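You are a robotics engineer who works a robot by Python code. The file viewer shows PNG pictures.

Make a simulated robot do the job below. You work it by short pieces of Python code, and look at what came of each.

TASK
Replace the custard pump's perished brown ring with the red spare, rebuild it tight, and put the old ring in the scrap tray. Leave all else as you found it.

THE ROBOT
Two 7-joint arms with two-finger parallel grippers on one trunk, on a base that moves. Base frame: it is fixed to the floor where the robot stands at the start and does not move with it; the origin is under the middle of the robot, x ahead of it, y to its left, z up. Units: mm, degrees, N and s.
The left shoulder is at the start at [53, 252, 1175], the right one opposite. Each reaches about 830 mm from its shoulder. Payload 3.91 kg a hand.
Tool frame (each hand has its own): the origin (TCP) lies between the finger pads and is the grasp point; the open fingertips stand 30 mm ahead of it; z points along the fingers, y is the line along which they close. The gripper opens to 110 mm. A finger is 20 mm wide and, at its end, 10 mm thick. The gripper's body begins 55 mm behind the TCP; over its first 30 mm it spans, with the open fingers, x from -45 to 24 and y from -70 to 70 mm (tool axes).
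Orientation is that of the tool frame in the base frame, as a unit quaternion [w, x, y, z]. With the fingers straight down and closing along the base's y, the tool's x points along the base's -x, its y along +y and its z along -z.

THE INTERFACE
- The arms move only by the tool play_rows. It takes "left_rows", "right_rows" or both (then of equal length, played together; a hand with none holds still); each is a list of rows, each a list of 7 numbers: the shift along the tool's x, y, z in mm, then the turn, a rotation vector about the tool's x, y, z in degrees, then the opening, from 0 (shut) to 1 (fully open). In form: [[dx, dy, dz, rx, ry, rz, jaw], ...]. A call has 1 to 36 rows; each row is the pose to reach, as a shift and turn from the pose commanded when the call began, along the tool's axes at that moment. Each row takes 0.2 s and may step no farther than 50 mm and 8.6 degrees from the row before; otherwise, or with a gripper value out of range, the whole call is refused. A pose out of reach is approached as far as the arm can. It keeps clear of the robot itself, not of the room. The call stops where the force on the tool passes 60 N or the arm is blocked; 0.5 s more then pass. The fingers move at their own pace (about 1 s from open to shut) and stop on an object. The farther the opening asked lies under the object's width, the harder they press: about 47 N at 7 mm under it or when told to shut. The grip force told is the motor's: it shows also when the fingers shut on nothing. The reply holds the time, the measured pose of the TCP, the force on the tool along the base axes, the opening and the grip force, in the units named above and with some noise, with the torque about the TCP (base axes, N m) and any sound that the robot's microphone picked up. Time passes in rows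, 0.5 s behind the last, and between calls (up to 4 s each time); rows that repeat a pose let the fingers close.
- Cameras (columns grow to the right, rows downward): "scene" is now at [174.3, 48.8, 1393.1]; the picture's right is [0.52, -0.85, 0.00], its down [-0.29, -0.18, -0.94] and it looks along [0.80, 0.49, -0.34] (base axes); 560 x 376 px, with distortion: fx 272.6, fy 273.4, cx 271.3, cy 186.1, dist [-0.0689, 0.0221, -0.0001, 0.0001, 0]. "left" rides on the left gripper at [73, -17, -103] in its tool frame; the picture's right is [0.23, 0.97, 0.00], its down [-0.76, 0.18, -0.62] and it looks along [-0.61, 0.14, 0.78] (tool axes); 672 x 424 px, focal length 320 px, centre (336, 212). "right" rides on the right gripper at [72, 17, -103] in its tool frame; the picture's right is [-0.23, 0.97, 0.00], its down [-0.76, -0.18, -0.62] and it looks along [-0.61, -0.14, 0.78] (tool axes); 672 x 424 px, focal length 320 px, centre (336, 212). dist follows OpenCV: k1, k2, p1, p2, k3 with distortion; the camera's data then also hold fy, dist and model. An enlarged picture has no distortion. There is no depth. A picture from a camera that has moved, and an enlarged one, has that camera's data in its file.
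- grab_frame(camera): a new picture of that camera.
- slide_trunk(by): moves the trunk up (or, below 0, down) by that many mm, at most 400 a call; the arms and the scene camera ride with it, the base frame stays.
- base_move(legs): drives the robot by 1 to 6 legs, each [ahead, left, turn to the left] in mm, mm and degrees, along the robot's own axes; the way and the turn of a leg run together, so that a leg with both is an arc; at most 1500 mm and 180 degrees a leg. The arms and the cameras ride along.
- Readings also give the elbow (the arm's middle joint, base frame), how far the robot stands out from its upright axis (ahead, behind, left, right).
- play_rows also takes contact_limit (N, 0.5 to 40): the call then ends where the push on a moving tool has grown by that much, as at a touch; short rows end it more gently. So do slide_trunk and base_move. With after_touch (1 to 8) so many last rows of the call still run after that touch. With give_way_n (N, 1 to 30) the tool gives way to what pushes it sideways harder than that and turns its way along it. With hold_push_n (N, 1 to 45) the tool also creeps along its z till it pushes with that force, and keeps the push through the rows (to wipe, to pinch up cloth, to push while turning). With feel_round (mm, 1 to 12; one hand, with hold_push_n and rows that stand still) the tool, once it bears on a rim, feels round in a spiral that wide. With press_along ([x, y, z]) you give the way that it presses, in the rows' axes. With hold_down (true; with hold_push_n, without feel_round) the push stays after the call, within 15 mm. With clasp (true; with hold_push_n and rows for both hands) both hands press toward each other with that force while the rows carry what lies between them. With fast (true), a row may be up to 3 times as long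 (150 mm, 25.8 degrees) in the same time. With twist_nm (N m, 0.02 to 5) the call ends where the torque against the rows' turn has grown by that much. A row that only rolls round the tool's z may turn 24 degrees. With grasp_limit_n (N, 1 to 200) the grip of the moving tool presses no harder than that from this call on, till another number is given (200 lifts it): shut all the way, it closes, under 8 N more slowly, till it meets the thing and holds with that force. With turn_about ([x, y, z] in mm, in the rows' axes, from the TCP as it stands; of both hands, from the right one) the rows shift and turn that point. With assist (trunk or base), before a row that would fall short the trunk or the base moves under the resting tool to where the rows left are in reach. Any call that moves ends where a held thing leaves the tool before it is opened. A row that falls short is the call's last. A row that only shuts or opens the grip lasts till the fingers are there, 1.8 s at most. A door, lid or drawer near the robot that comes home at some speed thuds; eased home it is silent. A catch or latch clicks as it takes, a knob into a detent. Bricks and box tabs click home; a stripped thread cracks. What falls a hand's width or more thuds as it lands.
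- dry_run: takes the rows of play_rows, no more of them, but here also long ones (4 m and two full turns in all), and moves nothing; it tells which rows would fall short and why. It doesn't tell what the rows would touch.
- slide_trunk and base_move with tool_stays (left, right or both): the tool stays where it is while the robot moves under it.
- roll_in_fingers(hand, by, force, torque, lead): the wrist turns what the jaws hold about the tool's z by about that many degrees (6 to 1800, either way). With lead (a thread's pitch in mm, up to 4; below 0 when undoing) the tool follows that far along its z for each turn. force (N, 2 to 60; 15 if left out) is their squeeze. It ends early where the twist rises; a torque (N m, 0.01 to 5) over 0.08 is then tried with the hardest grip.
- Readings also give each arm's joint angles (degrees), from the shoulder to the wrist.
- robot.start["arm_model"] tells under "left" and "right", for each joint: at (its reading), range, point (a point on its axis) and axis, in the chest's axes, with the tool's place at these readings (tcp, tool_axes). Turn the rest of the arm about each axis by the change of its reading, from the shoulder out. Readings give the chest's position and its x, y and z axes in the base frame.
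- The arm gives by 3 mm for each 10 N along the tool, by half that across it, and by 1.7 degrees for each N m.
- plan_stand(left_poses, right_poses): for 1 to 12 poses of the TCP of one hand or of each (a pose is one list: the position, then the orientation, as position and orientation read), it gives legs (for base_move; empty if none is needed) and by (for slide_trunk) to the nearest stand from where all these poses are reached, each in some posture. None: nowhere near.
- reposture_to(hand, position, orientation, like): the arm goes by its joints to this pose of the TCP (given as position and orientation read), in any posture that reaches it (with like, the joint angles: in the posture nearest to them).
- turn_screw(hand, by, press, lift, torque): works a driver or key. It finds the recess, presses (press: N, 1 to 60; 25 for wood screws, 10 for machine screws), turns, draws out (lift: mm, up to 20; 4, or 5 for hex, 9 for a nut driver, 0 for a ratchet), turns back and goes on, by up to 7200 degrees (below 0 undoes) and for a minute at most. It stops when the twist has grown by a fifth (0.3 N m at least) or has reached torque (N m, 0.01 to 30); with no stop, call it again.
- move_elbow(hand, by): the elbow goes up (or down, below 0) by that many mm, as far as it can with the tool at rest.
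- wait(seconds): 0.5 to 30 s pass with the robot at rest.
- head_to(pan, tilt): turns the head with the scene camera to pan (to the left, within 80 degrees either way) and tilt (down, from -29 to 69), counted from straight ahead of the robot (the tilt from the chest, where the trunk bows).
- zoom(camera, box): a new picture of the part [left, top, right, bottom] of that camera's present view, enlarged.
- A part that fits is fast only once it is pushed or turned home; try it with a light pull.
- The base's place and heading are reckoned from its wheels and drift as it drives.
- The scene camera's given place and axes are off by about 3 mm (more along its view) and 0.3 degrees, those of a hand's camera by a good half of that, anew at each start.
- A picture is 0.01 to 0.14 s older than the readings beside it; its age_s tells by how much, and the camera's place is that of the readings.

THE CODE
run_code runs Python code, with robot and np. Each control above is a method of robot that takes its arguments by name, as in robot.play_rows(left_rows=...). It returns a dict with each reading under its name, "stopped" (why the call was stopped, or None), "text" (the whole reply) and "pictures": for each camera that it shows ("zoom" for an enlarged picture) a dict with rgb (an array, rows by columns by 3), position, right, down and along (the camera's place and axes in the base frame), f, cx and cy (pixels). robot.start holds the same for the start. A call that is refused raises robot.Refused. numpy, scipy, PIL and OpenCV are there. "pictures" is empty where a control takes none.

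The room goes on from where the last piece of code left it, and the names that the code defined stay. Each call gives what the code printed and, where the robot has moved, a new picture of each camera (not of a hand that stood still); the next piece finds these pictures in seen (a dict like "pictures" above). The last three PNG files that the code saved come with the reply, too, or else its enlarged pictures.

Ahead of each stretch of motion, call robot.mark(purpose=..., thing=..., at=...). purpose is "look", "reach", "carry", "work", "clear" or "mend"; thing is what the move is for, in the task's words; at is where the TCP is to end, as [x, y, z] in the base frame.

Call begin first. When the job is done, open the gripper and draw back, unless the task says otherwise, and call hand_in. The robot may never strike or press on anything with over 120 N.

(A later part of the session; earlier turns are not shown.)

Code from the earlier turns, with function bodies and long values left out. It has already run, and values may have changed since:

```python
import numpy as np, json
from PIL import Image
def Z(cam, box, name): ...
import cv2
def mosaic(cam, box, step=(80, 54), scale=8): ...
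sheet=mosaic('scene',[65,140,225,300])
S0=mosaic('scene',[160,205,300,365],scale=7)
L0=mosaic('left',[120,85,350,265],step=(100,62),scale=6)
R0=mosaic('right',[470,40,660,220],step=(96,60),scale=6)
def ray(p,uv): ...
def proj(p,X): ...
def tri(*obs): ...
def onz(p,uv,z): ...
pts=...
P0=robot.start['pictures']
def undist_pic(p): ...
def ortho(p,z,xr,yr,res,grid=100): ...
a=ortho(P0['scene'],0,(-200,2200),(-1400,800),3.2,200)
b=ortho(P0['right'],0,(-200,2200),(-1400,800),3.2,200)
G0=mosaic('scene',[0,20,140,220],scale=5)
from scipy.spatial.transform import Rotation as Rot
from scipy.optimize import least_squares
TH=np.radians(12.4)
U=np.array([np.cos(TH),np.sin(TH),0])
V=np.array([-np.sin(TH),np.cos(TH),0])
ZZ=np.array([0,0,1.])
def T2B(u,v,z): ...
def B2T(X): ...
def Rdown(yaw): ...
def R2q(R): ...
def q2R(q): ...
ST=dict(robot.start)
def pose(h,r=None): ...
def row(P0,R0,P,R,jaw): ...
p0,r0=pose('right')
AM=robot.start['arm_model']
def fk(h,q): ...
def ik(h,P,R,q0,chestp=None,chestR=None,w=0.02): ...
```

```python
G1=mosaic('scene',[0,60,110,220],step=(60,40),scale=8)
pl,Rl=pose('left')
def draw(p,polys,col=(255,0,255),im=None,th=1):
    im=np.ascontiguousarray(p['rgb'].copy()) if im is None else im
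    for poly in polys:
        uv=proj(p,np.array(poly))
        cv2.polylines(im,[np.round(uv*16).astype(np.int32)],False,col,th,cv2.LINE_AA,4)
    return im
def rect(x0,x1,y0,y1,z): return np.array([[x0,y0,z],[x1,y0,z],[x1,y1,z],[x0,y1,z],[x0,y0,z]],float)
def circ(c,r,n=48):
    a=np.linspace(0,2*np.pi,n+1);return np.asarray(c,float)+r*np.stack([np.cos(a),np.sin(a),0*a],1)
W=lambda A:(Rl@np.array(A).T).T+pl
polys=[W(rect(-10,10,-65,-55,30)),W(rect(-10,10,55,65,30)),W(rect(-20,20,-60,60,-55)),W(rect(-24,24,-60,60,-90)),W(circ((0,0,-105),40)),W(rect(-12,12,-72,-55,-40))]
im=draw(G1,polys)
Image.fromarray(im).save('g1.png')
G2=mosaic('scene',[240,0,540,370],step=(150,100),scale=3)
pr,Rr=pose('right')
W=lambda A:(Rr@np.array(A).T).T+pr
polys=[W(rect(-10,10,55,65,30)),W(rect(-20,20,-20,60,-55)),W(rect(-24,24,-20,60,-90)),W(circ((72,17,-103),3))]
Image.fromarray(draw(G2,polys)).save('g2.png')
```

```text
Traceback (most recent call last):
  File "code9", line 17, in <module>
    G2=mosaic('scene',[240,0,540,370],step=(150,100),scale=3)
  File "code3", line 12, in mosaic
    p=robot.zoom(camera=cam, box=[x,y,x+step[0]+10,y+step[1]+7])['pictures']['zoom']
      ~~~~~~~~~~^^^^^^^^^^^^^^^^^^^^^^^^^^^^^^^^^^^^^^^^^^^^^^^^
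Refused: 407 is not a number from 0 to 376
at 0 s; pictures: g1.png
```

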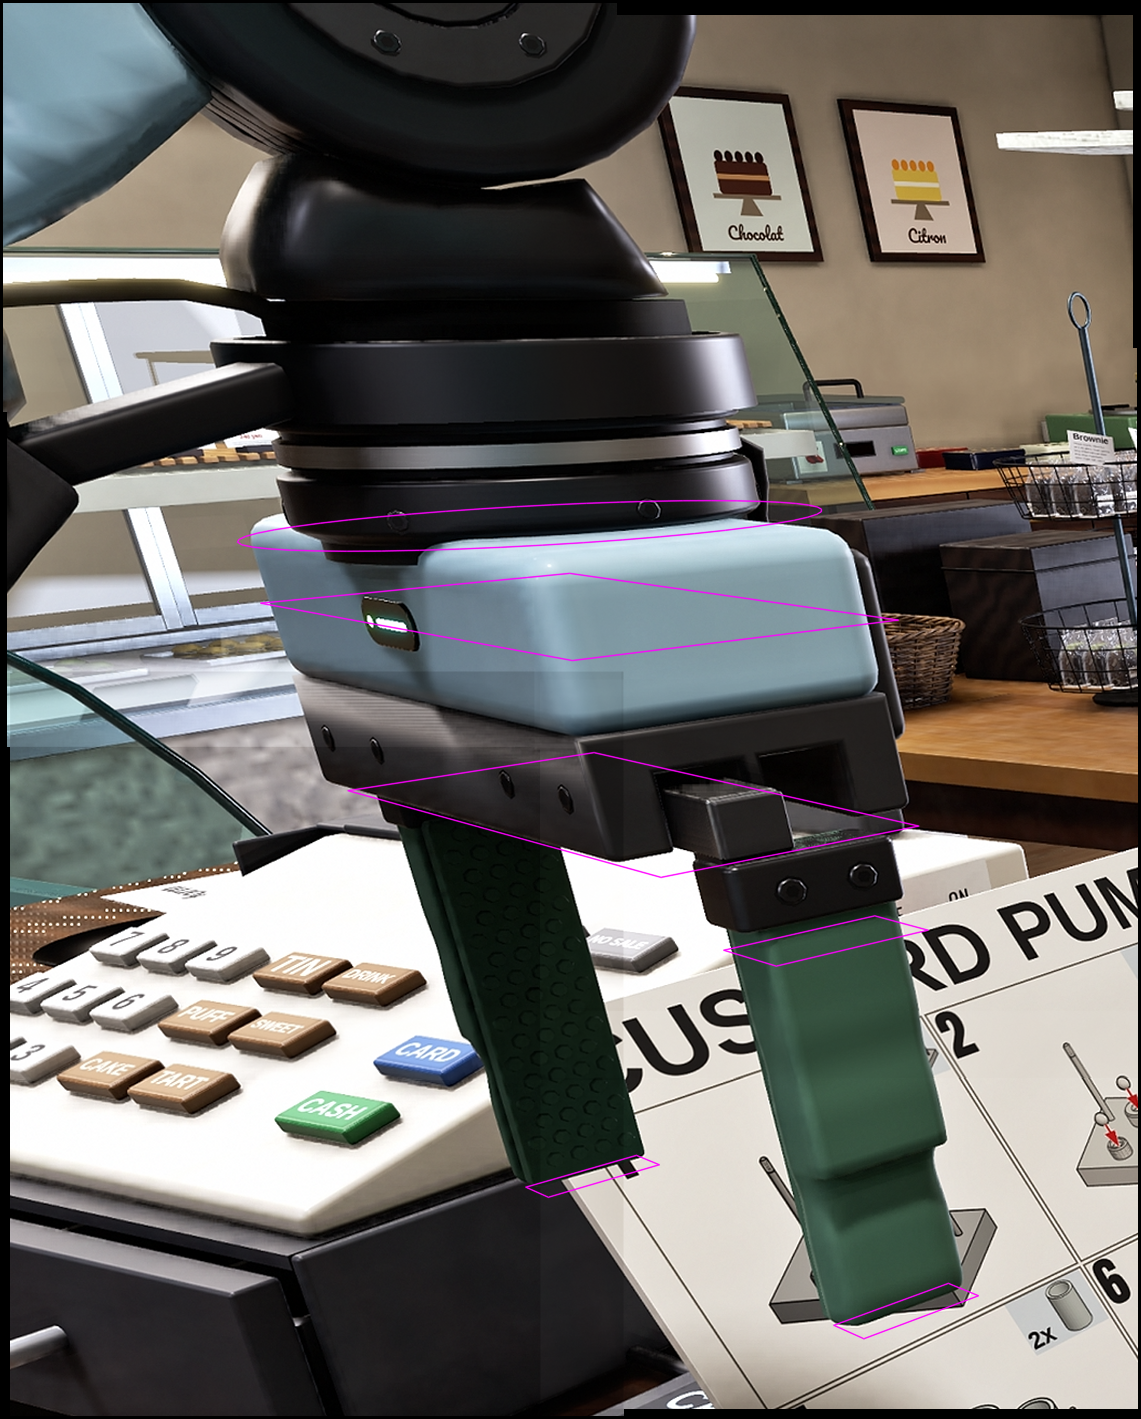

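```python
def follow(h,q,P0,R0,P1,R1,n=8):
    rv=Rot.from_matrix(R0.T@R1).as_rotvec()
    for s in np.linspace(0,1,n+1)[1:]:
        q,e=ik(h,P0+(P1-P0)*s,R0@Rot.from_rotvec(rv*s).as_matrix(),q)
    return q,e
def test(uc,vc,h,lst):
    q=np.array(ST[h+'_joint angles']);P,R=pose(h)
    for name,(u,v,z,yaw) in lst:
        P1=np.array([v-vc,uc-u,z],float);R1=Rdown(yaw)
        q,e=follow(h,q,P,R,P1,R1);P,R=P1,R1
        el=np.array(ST['chest axes']).T@fk(h,q)[2][3]+ST['chest position']
        print(h,name,q,round(e,1),'elbow',el)
test(580,-235,'right',[('knobA up',(598,340,1170,-90)),('nutA',(551,340,1023,-90)),('ringA',(598,340,921,-90)),('mat',(850,380,920,-90)),('mat2',(950,200,920,-90)),('spare',(786,188,905,-90))])
test(580,-235,'left',[('above',(598,340,1100,-90)),('ringA',(598,340,921,-90)),('tray',(620,165,920,-90))])
```

```text
right knobA up [136.5   1.8 -99.3  52.1 -66.2  98.  -39.9] 0.0 elbow [ 359.9 -232.4 1305.1]
right nutA [120.9  -1.8 -97.9  55.6 -78.7  87.9 -33.4] 0.0 elbow [ 381.4 -211.3 1218.2]
right ringA [110.3   6.2 -98.3  63.5 -88.3  81.2 -32.6] 0.0 elbow [ 386.  -257.7 1156.9]
right mat [109.4  33.9 -96.2  67.1 -89.4  81.5 -56.6] 0.0 elbow [ 344.8 -412.  1155.1]
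right mat2 [101.2  70.2 -87.8 112.5 -96.9  83.5 -47.4] 0.0 elbow [ 190.6 -554.5 1148.4]
right spare [107.   48.6 -97.8 117.9 -99.2  81.2 -19.7] 0.0 elbow [ 293.3 -481.2 1146.9]
left above [-56.  147.   90.   99.5  97.9 -69.4 -22.7] 132.0 elbow [ 342.2  408.7 1233.2]
left ringA [-66.  147.   78.2 100.7  86.2 -55.2 -21.2] 135.2 elbow [ 347.6  409.2 1175.6]
left tray [-66.  147.   77.4 121.6  82.3 -59.3  -0.2] 111.0 elbow [ 347.6  409.3 1175.2]
at 0 s; pictures: none, as the robot has not moved
```

```python
robot.mark(purpose='look',thing='floor in front of the table and the custard pump',at=list(pose('right')[0]))
r=robot.head_to(pan=-8,tilt=52)
ST.update(r);print(r['text'])
```

```text
time_s: 1.2
left_position: [345.0, 506.4, 1247.0]
left_orientation: [0.0, -0.001, 1.0, -0.002]
left_contact_force: [0.3, 0.3, 0.3]
left_torque: [0.04, 0.02, -0.01]
left_grip_width: 109.9
left_grasp_force: 0.0
left_joint angles: [32.4, 118.1, 10.9, 97.4, 121.5, -105.5, 12.2]
left_elbow: [56.2, 543.1, 1340.9]
right_position: [296.4, 37.4, 1278.0]
right_orientation: [0.001, -0.001, 1.0, 0.0]
right_contact_force: [0.4, 0.6, -0.2]
right_torque: [-0.02, 0.0, 0.01]
right_grip_width: 110.1
right_grasp_force: 0.0
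right_joint angles: [136.9, 0.9, -60.4, 94.9, -60.6, 114.9, -73.0]
right_elbow: [349.6, -228.7, 1324.4]
trunk travel left (down, up): [-435.0, 79.0]
robot x, y, heading: [2.1, 1.8, 0.2]
stands out: [423.0, 280.0, 615.0, 319.0]
chest position: [34.0, 0.6, 1183.2]
chest axes: [[0.9221, 0.0, -0.387], [0.0, 1.0, 0.0], [0.387, 0.0, 0.9221]]
head pan, tilt: [13.5, 34.8]
cut short: leg 1
at 1 s; pictures: scene
```

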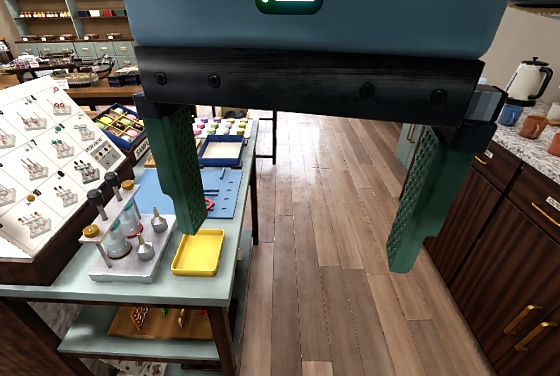

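```python
def mosaic(cam, box, step=(80,54), scale=8):
    Wd,Hd=(560,376) if cam=='scene' else (672,424)
    tiles=[]
    w,h=step[0]+10,step[1]+7
    x=box[0]
    while x<box[2]:
        y=box[1]
        while y<box[3]:
            xx=int(max(0,min(x,Wd-w)));yy=int(max(0,min(y,Hd-h)))
            tiles.append(robot.zoom(camera=cam, box=[xx,yy,xx+w,yy+h])['pictures']['zoom'])
            y+=step[1]
        x+=step[0]
    f0=(272.6 if cam=='scene' else 319.8)*scale
    lo=np.array([1e9,1e9]);hi=-lo
    for p in tiles:
        h,w=p['rgb'].shape[:2]
        a=(np.array([0,0])-[p['cx'],p['cy']])/p['f']*f0; b=(np.array([w,h])-[p['cx'],p['cy']])/p['f']*f0
        lo=np.minimum(lo,a);hi=np.maximum(hi,b)
    W,H=(hi-lo).astype(int)
    out=np.zeros((H,W,3),np.float32);cnt=np.zeros((H,W,1),np.float32)
    for p in tiles:
        s=f0/p['f']
        M=np.array([[s,0,-p['cx']*s-lo[0]],[0,s,-p['cy']*s-lo[1]]])
        h,w=p['rgb'].shape[:2]
        wt=np.zeros((h,w),np.float32);wt[3:-3,3:-3]=1
        im=cv2.warpAffine(p['rgb'].astype(np.float32),M,(W,H),flags=cv2.INTER_CUBIC)
        m=cv2.warpAffine(wt,M,(W,H))[...,None]
        out+=im*m;cnt+=m
    out=(out/np.maximum(cnt,1e-3)).clip(0,255).astype(np.uint8)
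    q=dict(tiles[0]);q['rgb']=out;q['f']=f0;q['cx']=-lo[0];q['cy']=-lo[1]
    for k in ('position','right','down','along'): q[k]=np.mean([t[k] for t in tiles],0)
    return q
def save(p,name): Image.fromarray(p['rgb'] if isinstance(p,dict) else p).save(name)
S1=mosaic('scene',[75,125,260,305],step=(95,62),scale=6)
save(S1,'s1.png')
sc=seen['scene']
save(np.hstack([ortho(sc,0,(200,1800),(-1200,700),2.8,200),ortho(sc,868,(200,1800),(-1200,700),2.8,200)]),'o.png')
```

```text
at 1 s; pictures: s1.png, o.png
```

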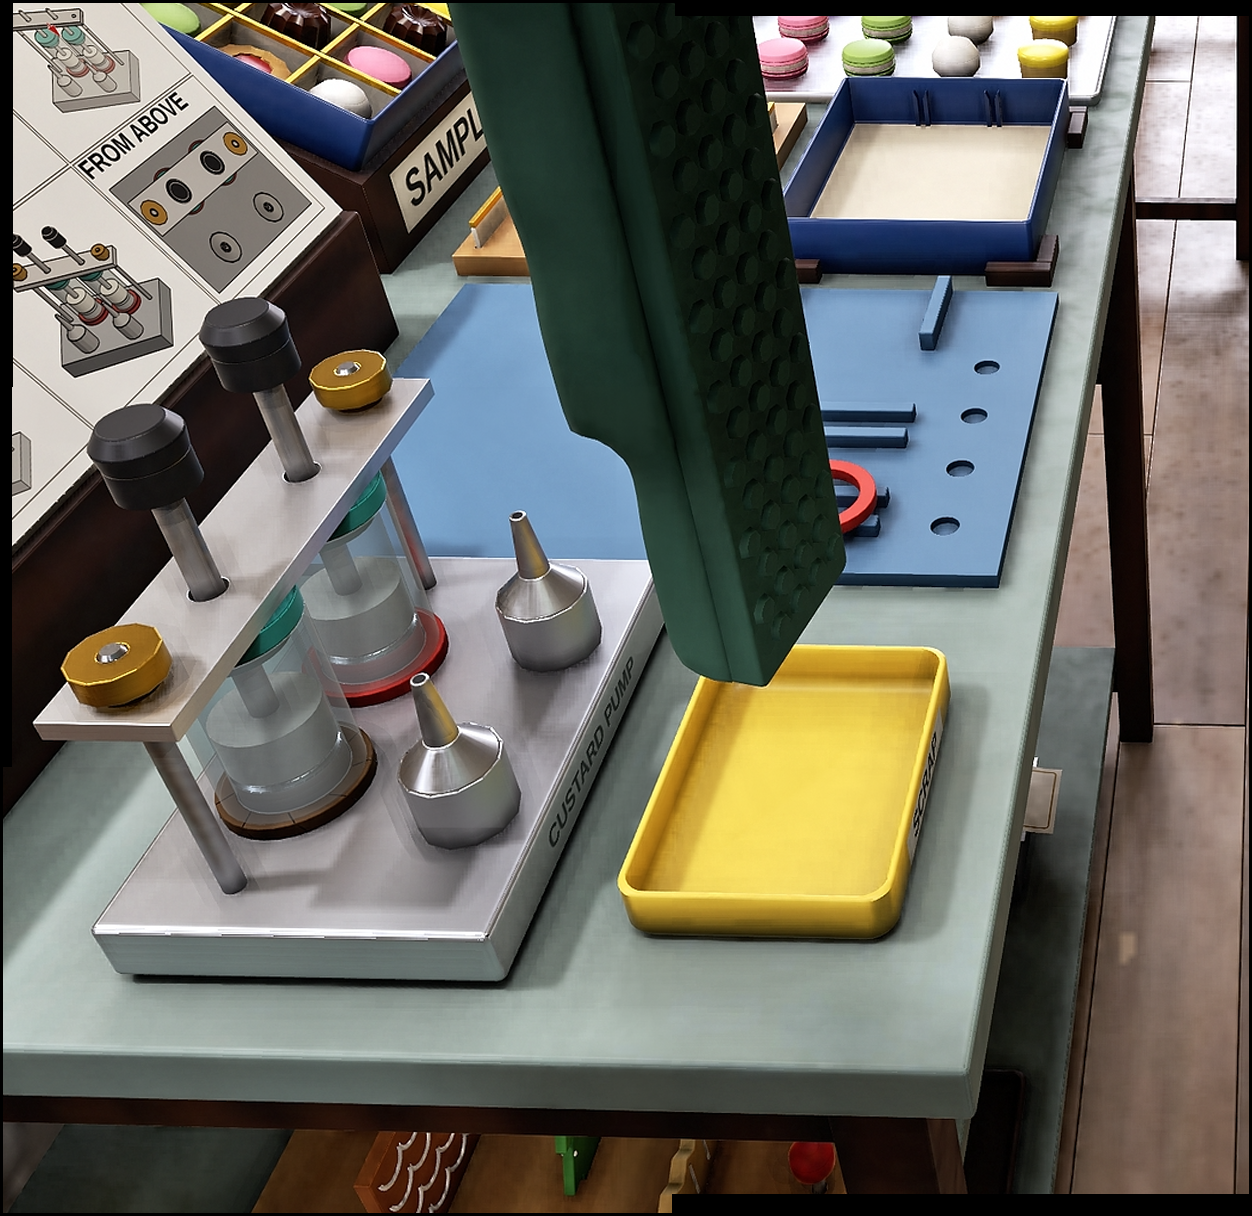

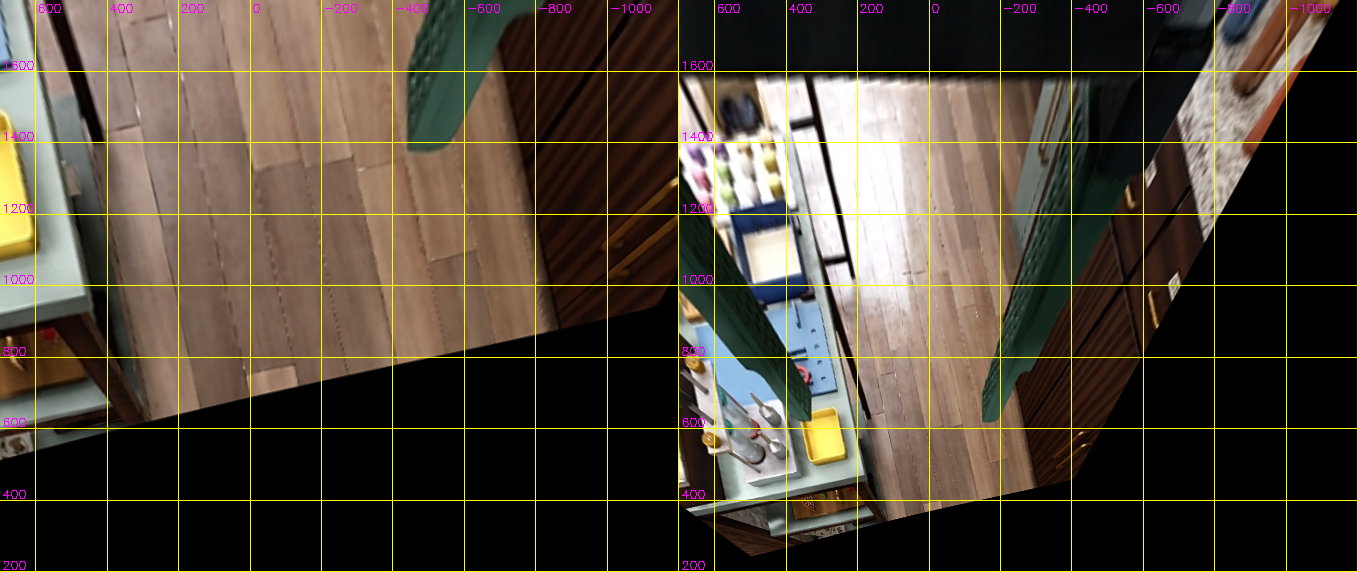

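```python
X,e=tri((S1,(968,1073)),(P0['left'],(99,69)));print('corner',X,e,B2T(X))
print(B2T(onz(S1,(1148,20),X[2])),B2T(onz(S1,(5,1048),X[2])))
def leg_to(u,v,head_t):
    x,y,h=ST['robot x, y, heading']
    G=T2B(u,v,0)[:2]-[x,y];th=np.radians(head_t+12.4-h)
    a=np.radians(h);d=np.array([[np.cos(a),np.sin(a)],[-np.sin(a),np.cos(a)]])@G
    if abs(th)>1e-4:
        M=np.array([[np.sin(th),-(1-np.cos(th))],[1-np.cos(th),np.sin(th)]])/th
        d=np.linalg.solve(M,d)
    return [float(d[0]),float(d[1]),float(np.degrees(th))]
lg=leg_to(560,-310,90);print(lg)
robot.mark(purpose='reach',thing='custard pump',at=list(T2B(523,-14,1278)))
r=robot.base_move(legs=[lg]);ST.update(r);print(r['text'])
x,y,h=ST['robot x, y, heading'];print(B2T([x,y,0]),h-12.4)
```

```text
corner [476.4 183.4 858.3] [0.2 0.2] [504.7  76.9 858.3]
[1439.    70.8  858.3] [508.2 412.1 858.3]
[273.239544525514, -678.8892111282634, 102.2]
time_s: 7.8
left_position: [44.0, 52.1, 1245.4]
left_orientation: [0.0, 0.782, -0.623, 0.001]
left_contact_force: [0.5, 0.1, 0.8]
left_torque: [0.02, -0.01, -0.01]
left_grip_width: 109.9
left_grasp_force: 0.0
left_joint angles: [32.4, 118.1, 10.9, 97.4, 121.5, -105.5, 12.2]
left_elbow: [73.2, -238.5, 1336.8]
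right_position: [512.7, 106.7, 1277.0]
right_orientation: [0.0, 0.781, -0.624, -0.001]
right_contact_force: [0.1, -0.3, -0.4]
right_torque: [0.03, 0.02, 0.01]
right_grip_width: 110.1
right_grasp_force: 0.1
right_joint angles: [136.9, 0.9, -60.4, 94.9, -60.6, 114.9, -73.0]
right_elbow: [762.5, 219.8, 1324.8]
trunk travel left (down, up): [-435.0, 79.0]
robot x, y, heading: [613.4, -172.3, 102.8]
stands out: [423.0, 280.0, 615.0, 319.0]
chest position: [605.7, -139.4, 1183.0]
chest axes: [[-0.2039, 0.8994, -0.3868], [-0.9752, -0.2212, -0.0002], [-0.0858, 0.3771, 0.9222]]
head pan, tilt: [13.5, 34.8]
cut short: leg 1
[ 562.1 -300.     0. ] 90.39999999999999
at 8 s; pictures: scene, right, left
```

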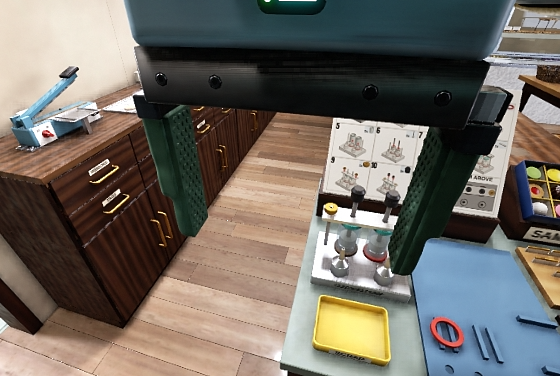

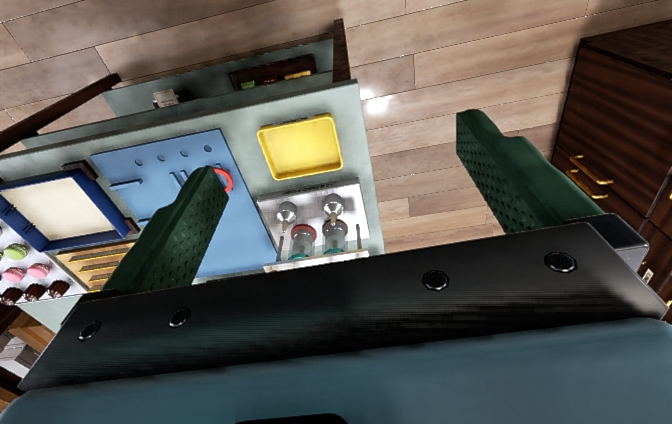

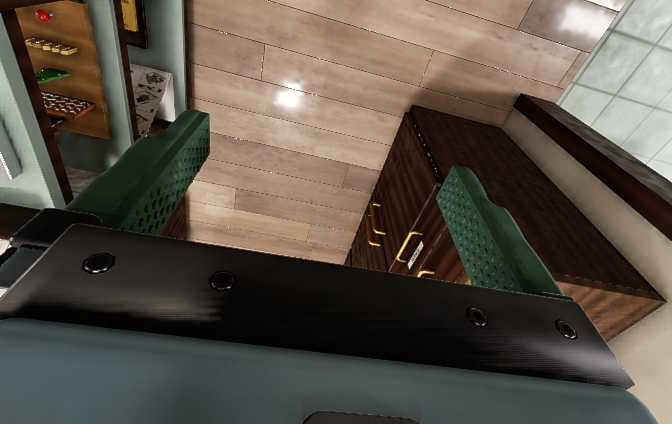

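```python
print(r['stopped'],[k for k in r if k not in robot.start])
S2=mosaic('scene',[280,175,500,376],step=(110,68),scale=5)
R2=mosaic('right',[90,10,400,280],step=(155,92),scale=4)
save(S2,'s2.png');save(R2,'r2.png')
```

```text
None ['cut short']
at 8 s; pictures: s2.png, r2.png
```

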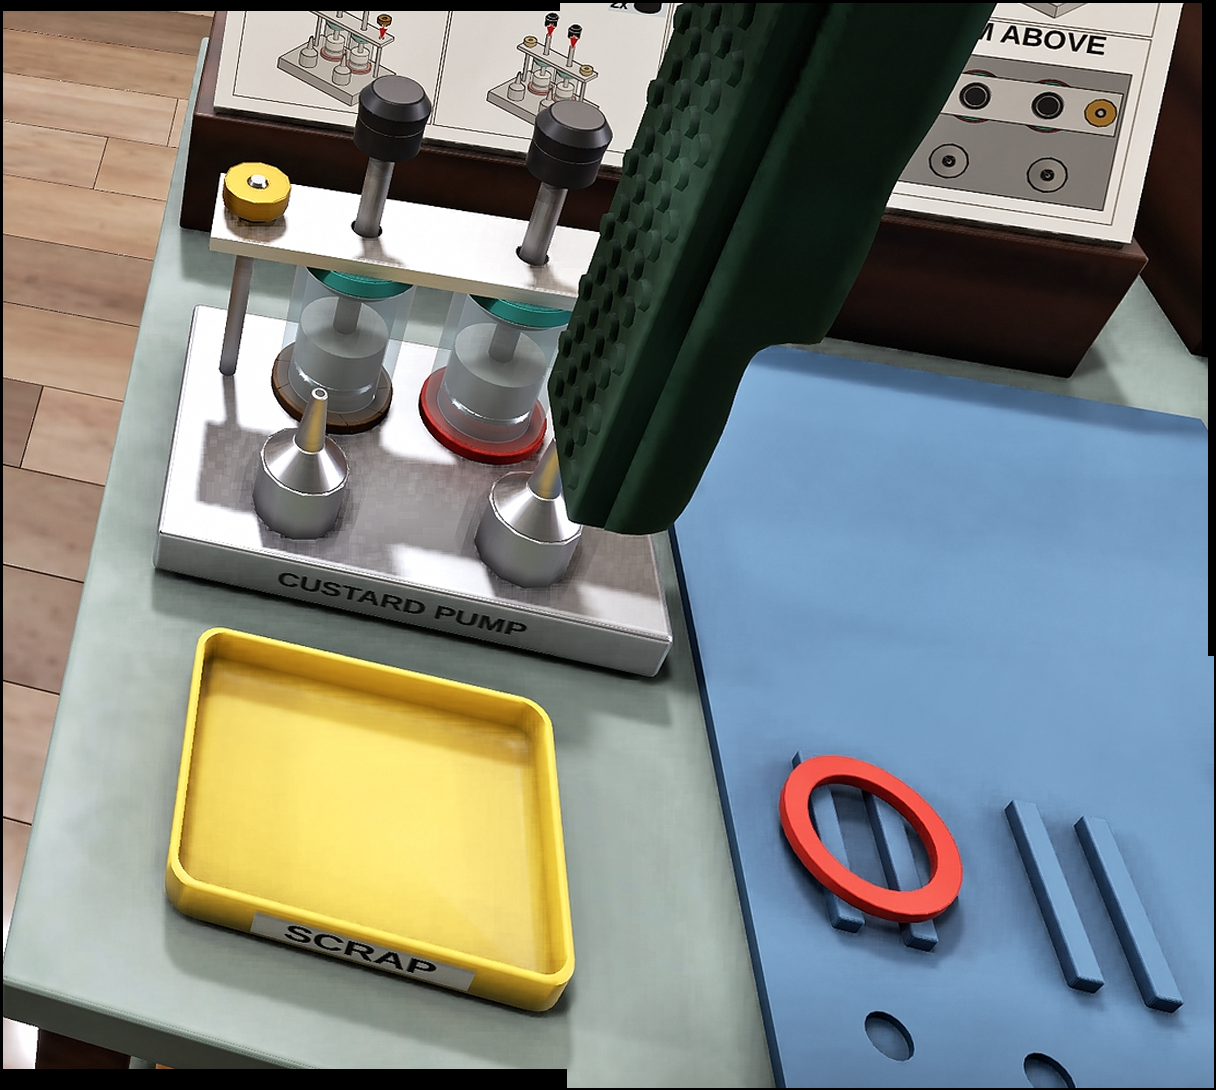

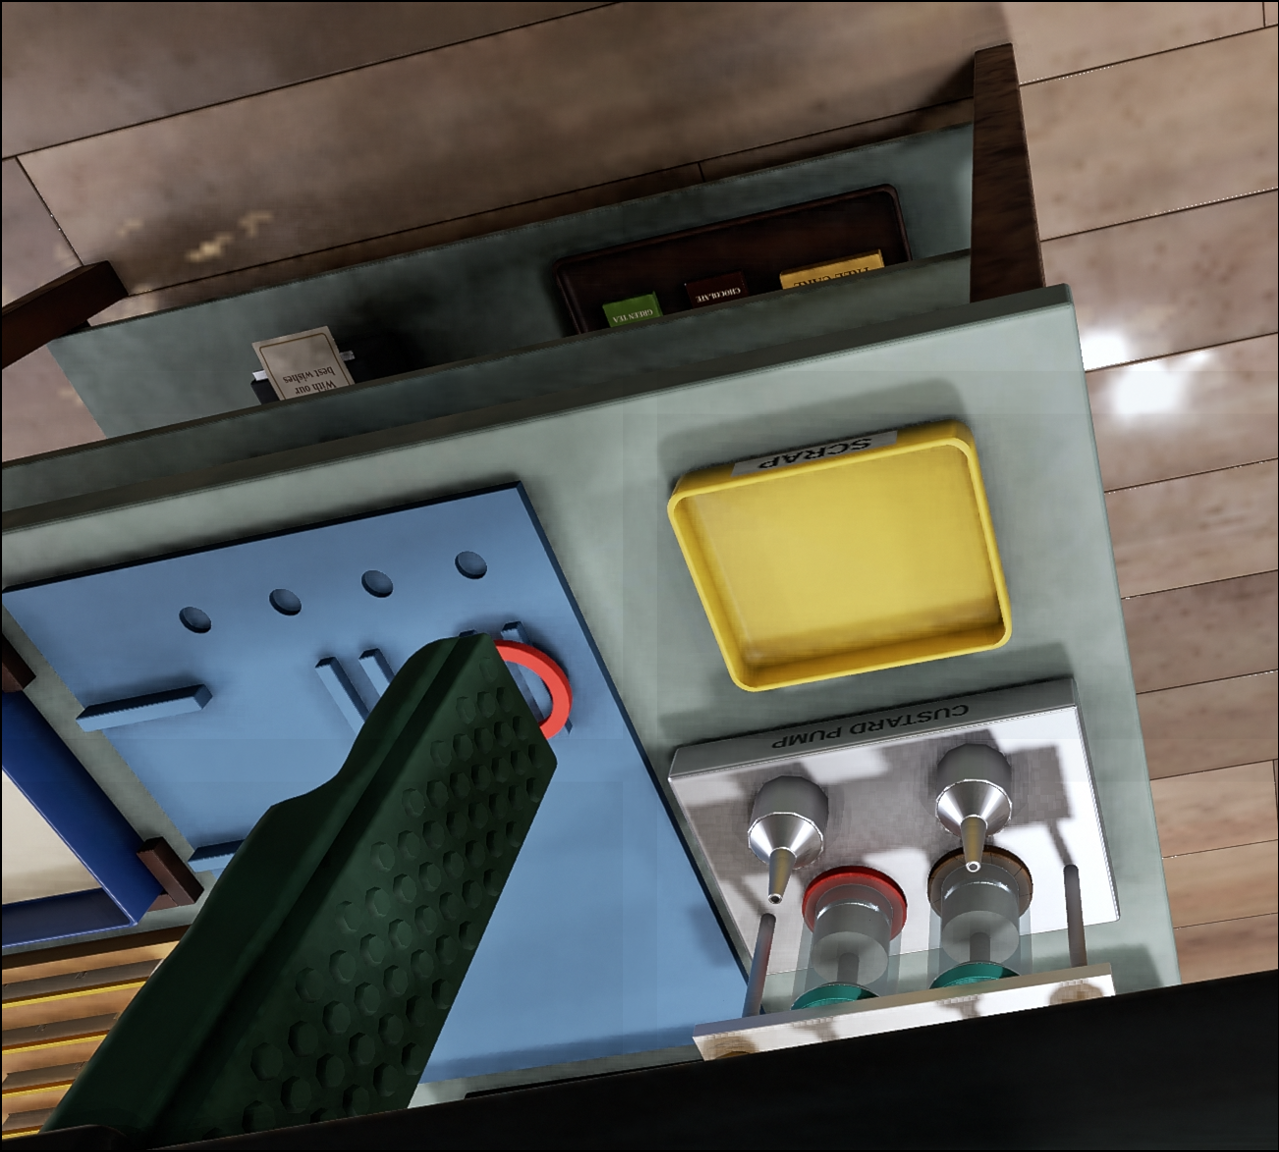

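```python
for n,p,uv,z in [('knobA',S2,(396,92),1060.5),('knobB',S2,(575,118),1060.5),('studA top',S2,(257,180),1005.8),('nozA',S2,(319,394),959.3),('nozA',R2,(974,866),959.3),('nozB',R2,(775,898),959.3),
  ('base fl',S2,(160,531),889.5),('base fl',R2,(1076,706),889.5),('base fr',S2,(671,640),889.5),('base fr',R2,(670,777),889.5),('table corner',R2,(1072,303),860),('table edge',R2,(3,530),860),
  ('mat fl',R2,(520,488),866),('mat fr',R2,(3,592),866),('mat br',S2,(1200,420),866),('spare',S2,(872,832),882)]:
    print(n,B2T(onz(p,uv,z)))
```

```text
knobA [ 604.5  344.  1060.5]
knobB [ 670.6  342.6 1060.5]
studA top [ 557.4  345.6 1005.8]
nozA [591.8 274.9 959.3]
nozA [589.9 275.6 959.3]
nozB [680.4 274.3 959.3]
base fl [537.9 249.2 889.5]
base fl [536.1 249.9 889.5]
base fr [736.4 246.5 889.5]
base fr [733.3 247.  889.5]
table corner [505.9  81.6 860. ]
table edge [983.6  73.1 860. ]
mat fl [749.6 103.2 866. ]
mat fr [999.   97.8 866. ]
mat br [1011.3  448.7  866. ]
spare [794.4 189.7 882. ]
at 8 s; pictures: none, as the robot has not moved
```

```python
lg=leg_to(582,-230,90.4);print(lg)
robot.mark(purpose='reach',thing='custard pump',at=list(T2B(545,66,1277)))
r=robot.base_move(legs=[[lg[0],lg[1],0]]);ST.update(r);print(r['text'])
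x,y,h=ST['robot x, y, heading'];print(B2T([x,y,0]),h-12.4)
S3=mosaic('scene',[270,175,490,376],step=(110,68),scale=5)
save(S3,'s3.png')
```

```text
[69.85859363097538, -20.396319410810325, 1.4210854715202004e-14]
time_s: 9.5
left_position: [47.2, 124.3, 1247.7]
left_orientation: [0.0, 0.782, -0.623, 0.001]
left_contact_force: [0.4, 0.1, 0.2]
left_torque: [0.02, -0.01, 0.02]
left_grip_width: 109.9
left_grasp_force: 0.1
left_joint angles: [32.4, 118.1, 10.9, 97.4, 121.5, -105.5, 12.2]
left_elbow: [75.5, -167.5, 1337.5]
right_position: [516.5, 181.8, 1278.2]
right_orientation: [0.0, 0.783, -0.622, 0.0]
right_contact_force: [-0.4, -1.1, 0.4]
right_torque: [-0.01, 0.04, 0.02]
right_grip_width: 110.1
right_grasp_force: 0.1
right_joint angles: [136.9, 0.9, -60.4, 94.9, -60.6, 114.9, -73.0]
right_elbow: [766.0, 297.8, 1324.0]
trunk travel left (down, up): [-435.0, 79.0]
robot x, y, heading: [620.0, -100.6, 102.9]
stands out: [422.0, 280.0, 615.0, 319.0]
chest position: [610.8, -65.7, 1182.6]
chest axes: [[-0.2063, 0.899, -0.3862], [-0.9747, -0.2237, -0.0001], [-0.0865, 0.3764, 0.9224]]
head pan, tilt: [13.5, 34.8]
[ 583.9 -231.4    0. ] 90.5
at 9 s; pictures: scene, right, left, s3.png
```

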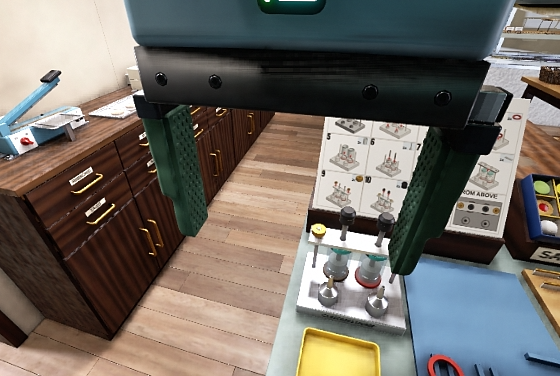

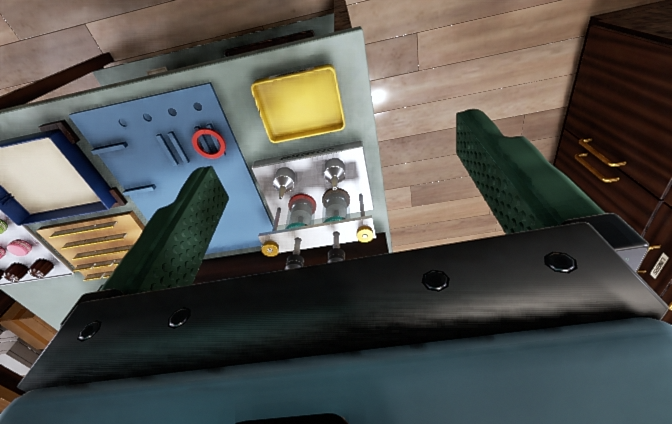

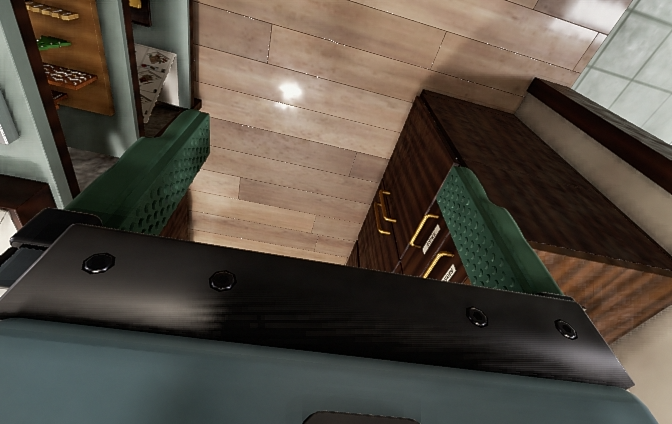

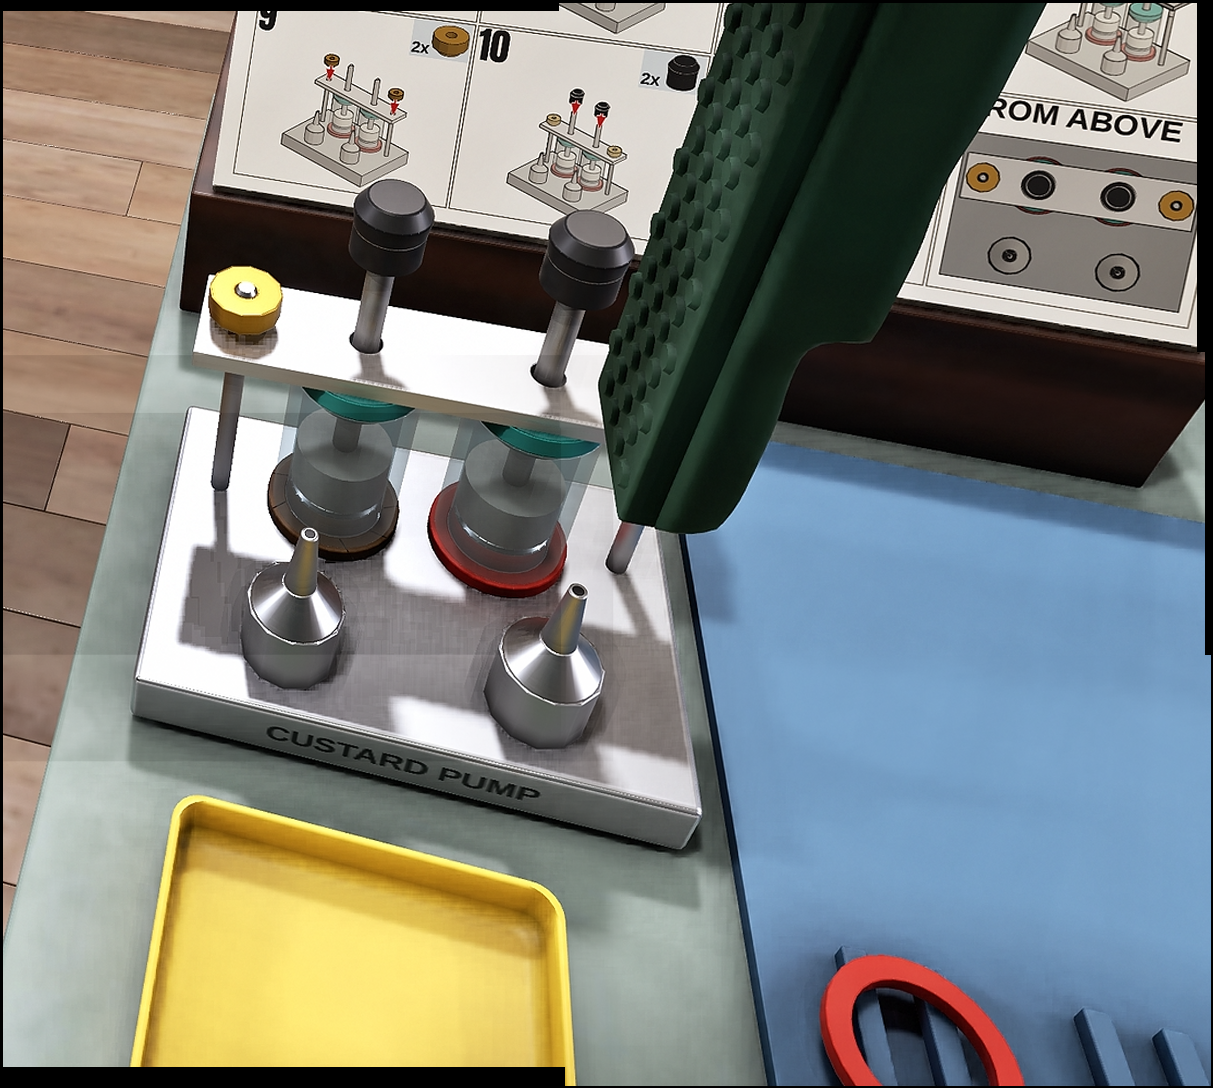

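```python
R3=mosaic('right',[240,140,385,275],step=(75,46),scale=8)
R3m=mosaic('right',[65,80,280,260],step=(110,62),scale=5)
SH=mosaic('scene',[305,105,510,235],step=(70,44),scale=7)
save(R3,'r3.png');save(R3m,'r3m.png');save(SH,'sh.png')
```

```text
at 9 s; pictures: r3.png, r3m.png, sh.png
```

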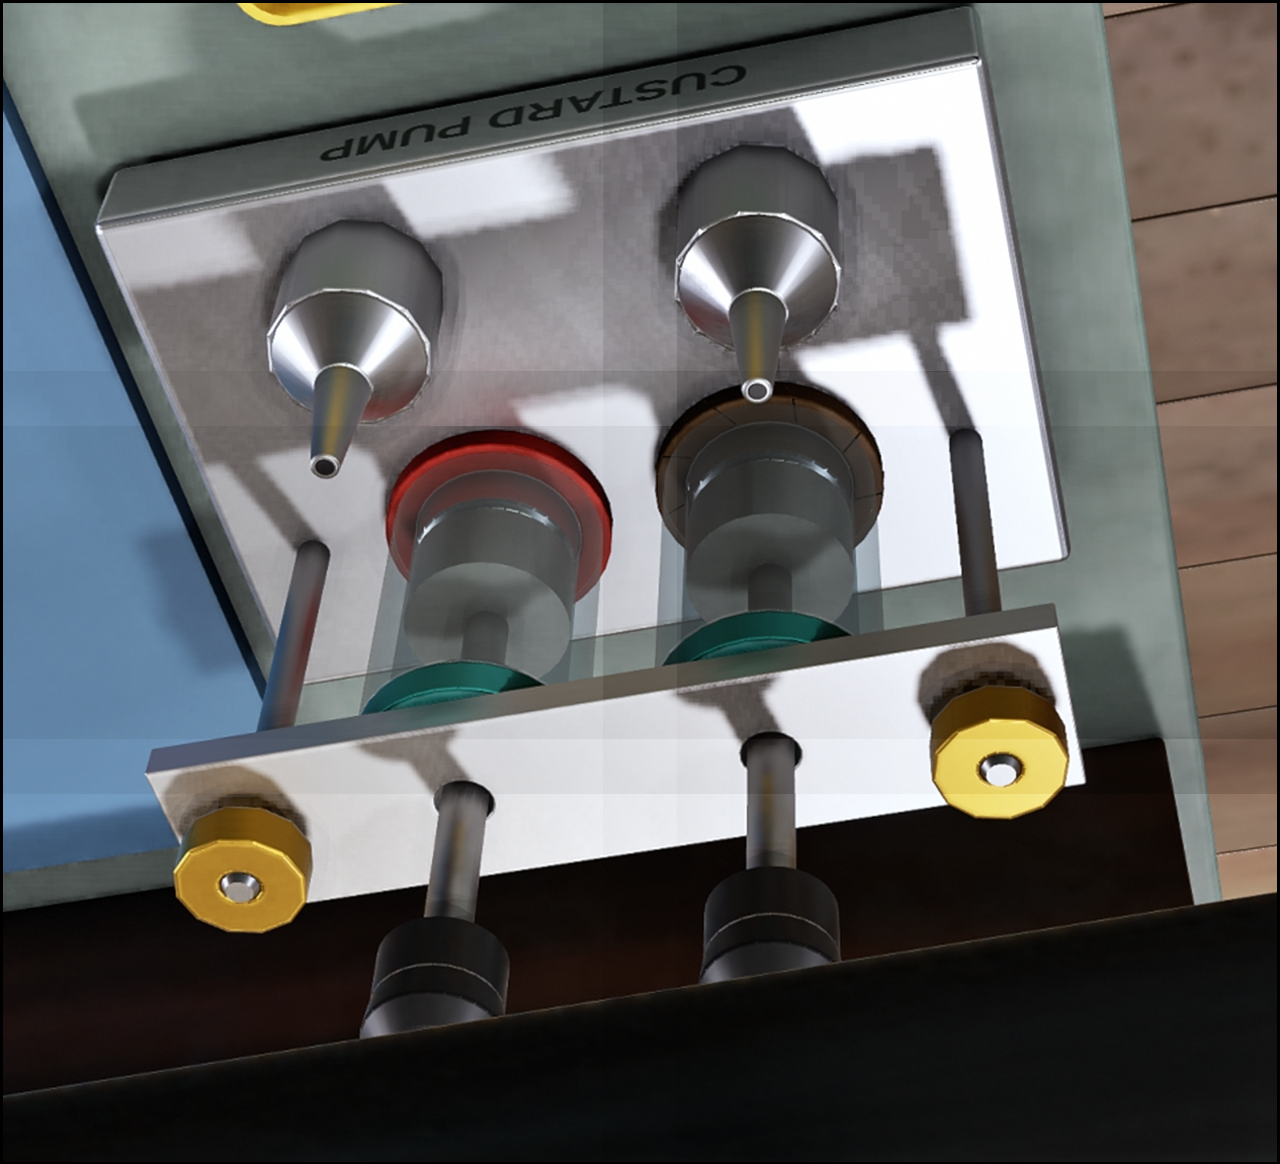

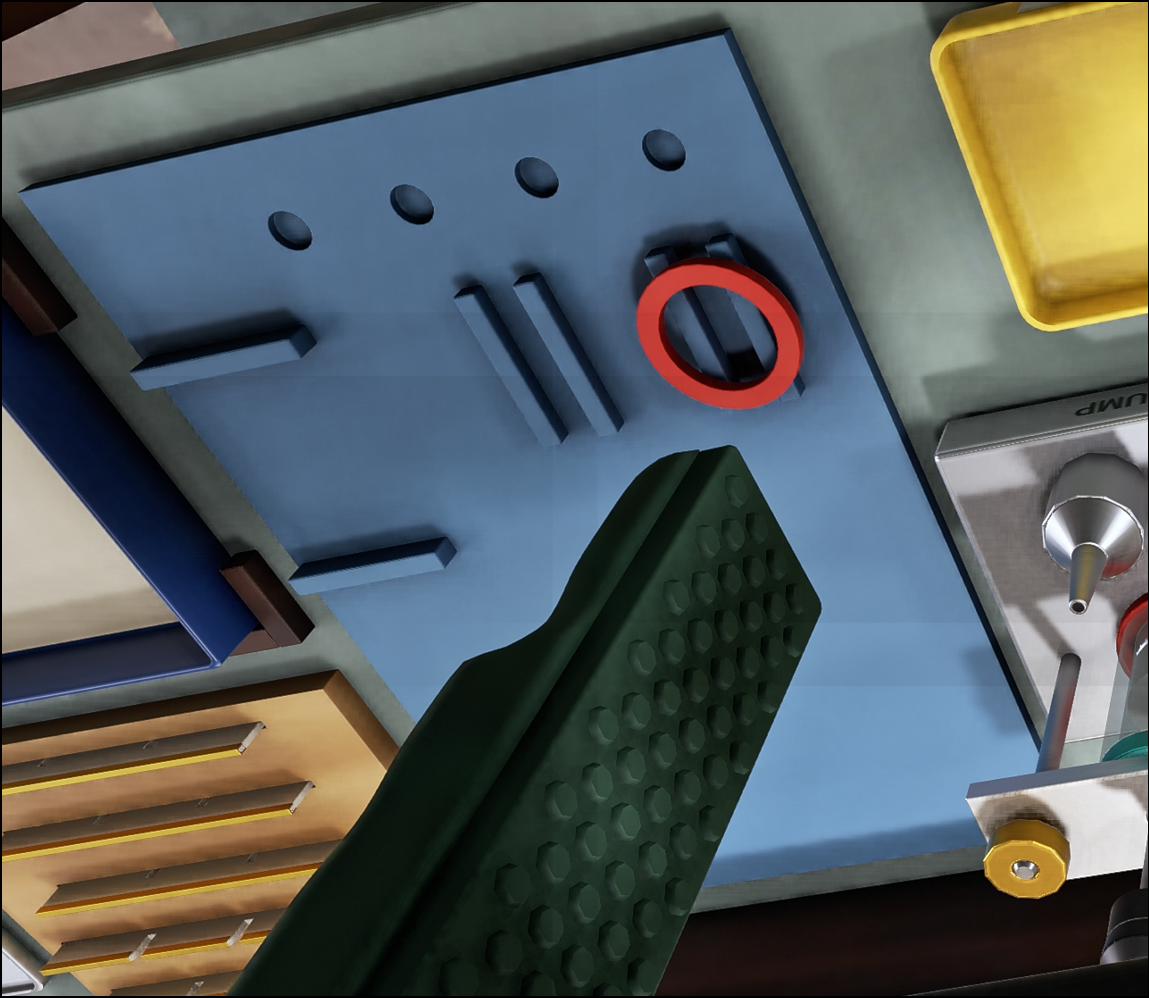

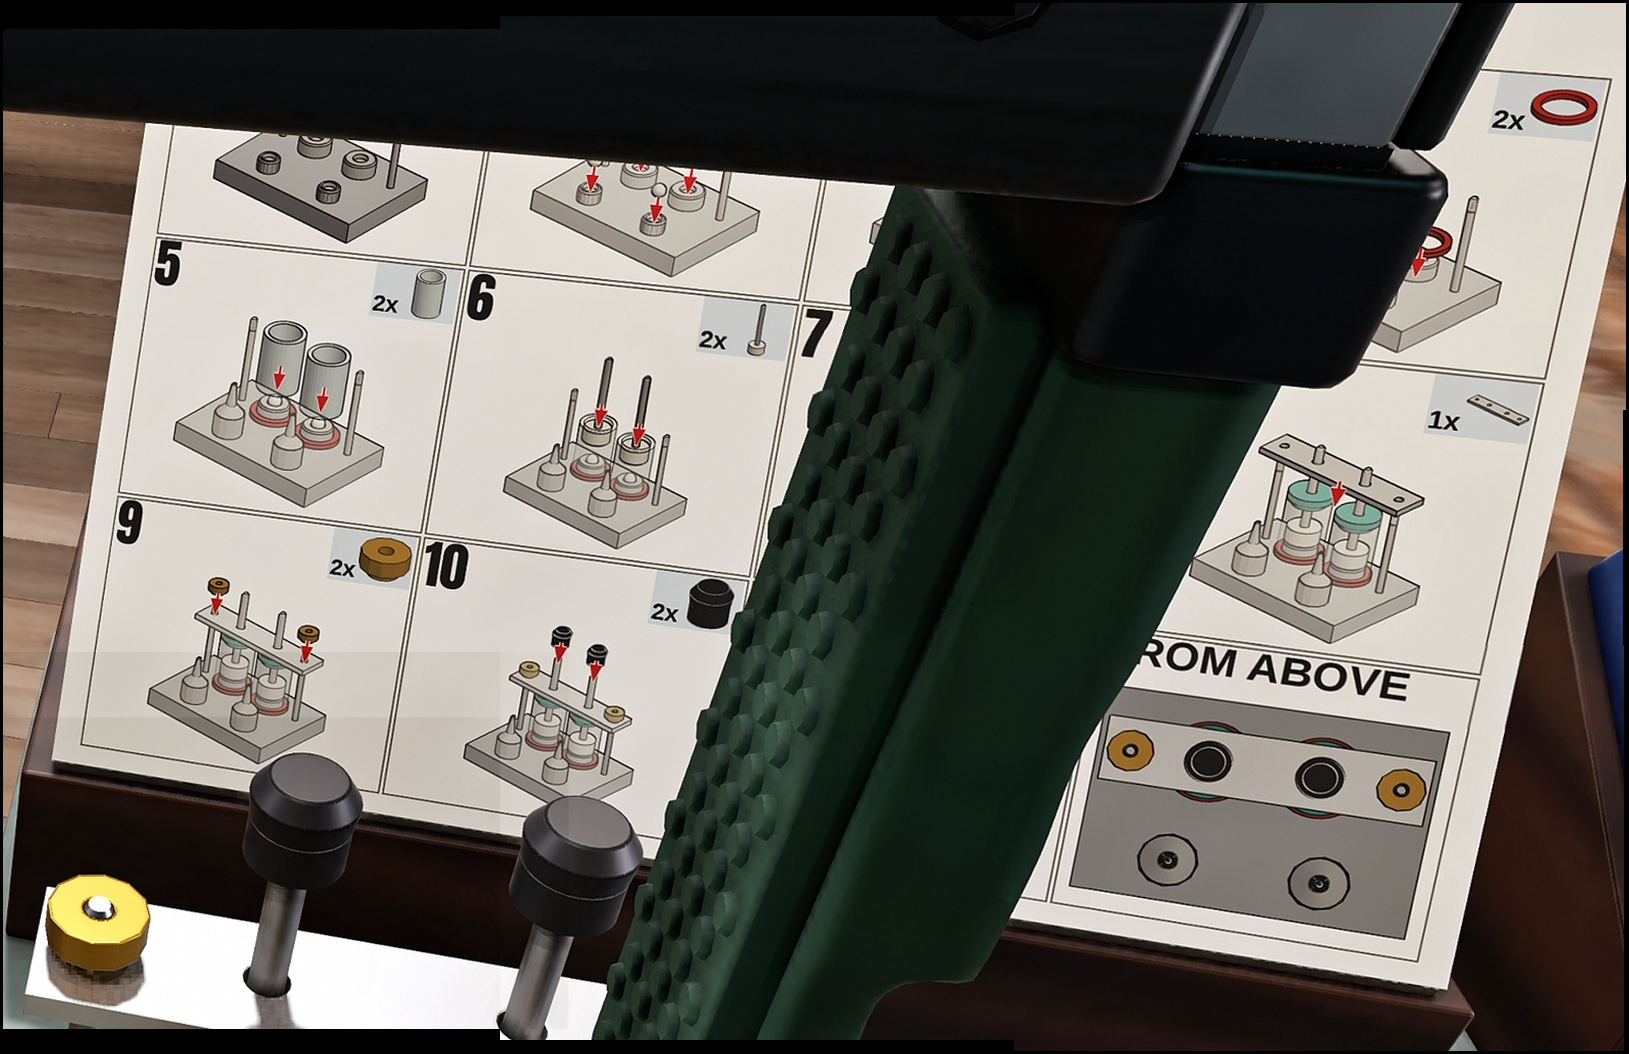

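```python
obs=[('knobA',S3,(396,198),1060.5),('knobB',S3,(592,231),1060.5),('studA top',S3,(246,288),1005.8),('studA top',R3,(1000,775),1005.8),('studB top',R3,(240,891),1005.8),
 ('nozA',S3,(310,535),959.3),('nozA',R3,(757,391),959.3),('nozB',S3,(578,591),959.3),('nozB',R3,(324,467),959.3),('holeA',R3,(771,755),989.2),('holeB',R3,(464,803),989.2),
 ('base fl',R3,(979,60),889.5),('base fr',R3,(97,229),889.5),('base bl',R3,(1068,557),889.5),
 ('bridge fl',R3,(1057,627),989.2),('bridge fr',R3,(146,773),989.2),('bridge bl',R3,(1085,783),989.2)]
a=onz(R3,(1000,775),1005.8);b=onz(R3,(240,891),1005.8);print(np.degrees(np.arctan2(*(b-a)[1::-1])),np.linalg.norm(b-a))
a=onz(R3,(979,60),889.5);b=onz(R3,(97,229),889.5);print(np.degrees(np.arctan2(*(b-a)[1::-1])),np.linalg.norm(b-a))
TH=np.radians(11.4)
U=np.array([np.cos(TH),np.sin(TH),0]);V=np.array([-np.sin(TH),np.cos(TH),0])
for n,p,uv,z in obs: print(n,B2T(onz(p,uv,z)))
for n,p,uv,z in [('spare',R3m,(720,337),882),('mat fl',R3m,(728,35),866),('mat fr',R3m,(19,191),866),('rib a',R3m,(132,380),875),('rib a',R3m,(297,350),875),('rib b',R3m,(292,587),875),('rib b',R3m,(440,560),875),
   ('rr1',R3m,(524,283),875),('rr1',R3m,(609,434),875),('rr2',R3m,(465,295),875),('rr2',R3m,(552,445),875),('mat back',R3m,(800,875),866),('box',R3m,(218,668),910)]:
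    print(n,B2T(onz(p,uv,z)))
print(B2T(pose('right')[0]),B2T(pose('left')[0]))
for n,uv in [('sheet br',(1448,990)),('sheet bl',(55,762))]:
    print(n,[B2T(onz(SH,uv,z)) for z in (930,945,960)])
X,e=tri((sheet,(545,1320)),(L0,(1530,152)));print(X,e)
```

```text
11.720622729167866 160.11596175200734
11.875914614387518 198.15525351703087
knobA [ 598.5  355.1 1060.5]
knobB [ 664.   354.4 1060.5]
studA top [ 551.1  354.8 1005.8]
studA top [ 549.4  355.5 1005.8]
studB top [ 709.5  356.4 1005.8]
nozA [586.9 284.3 959.3]
nozA [584.8 285.8 959.3]
nozB [677.5 285.1 959.3]
nozB [675.3 286.4 959.3]
holeA [596.3 356.  989.2]
holeB [662.6 356.4 989.2]
base fl [531.4 259.  889.5]
base fr [729.5 260.6 889.5]
base bl [530.1 396.2 889.5]
bridge fl [533.5 333.5 989.2]
bridge fr [725.4 334.7 989.2]
bridge bl [533.3 377.  989.2]
spare [787.6 204.4 882. ]
mat fl [747.7 115.3 866. ]
mat fr [1000.5  114.8  866. ]
rib a [1002.1  181.   875. ]
rib a [938.  182.2 875. ]
rib b [1001.2  272.7  875. ]
rib b [938.  272.7 875. ]
rr1 [847.4 175.3 875. ]
rr1 [847.7 234.9 875. ]
rr2 [869.4 175.2 875. ]
rr2 [870.2 235.  875. ]
mat back [879.9 469.5 866. ]
box [1018.3  281.9  910. ]
[ 542.2   76.1 1278.2] [  70.8  112.5 1247.7]
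sheet br [array([963.6, 508.4, 930. ]), array([949.9, 489.7, 945. ]), array([936.2, 471.1, 960. ])]
sheet bl [array([524.7, 507.8, 930. ]), array([526. , 489.1, 945. ]), array([527.3, 470.5, 960. ])]
[410.8 574.  946.5] [1.3 1.3]
at 9 s; pictures: none, as the robot has not moved
```

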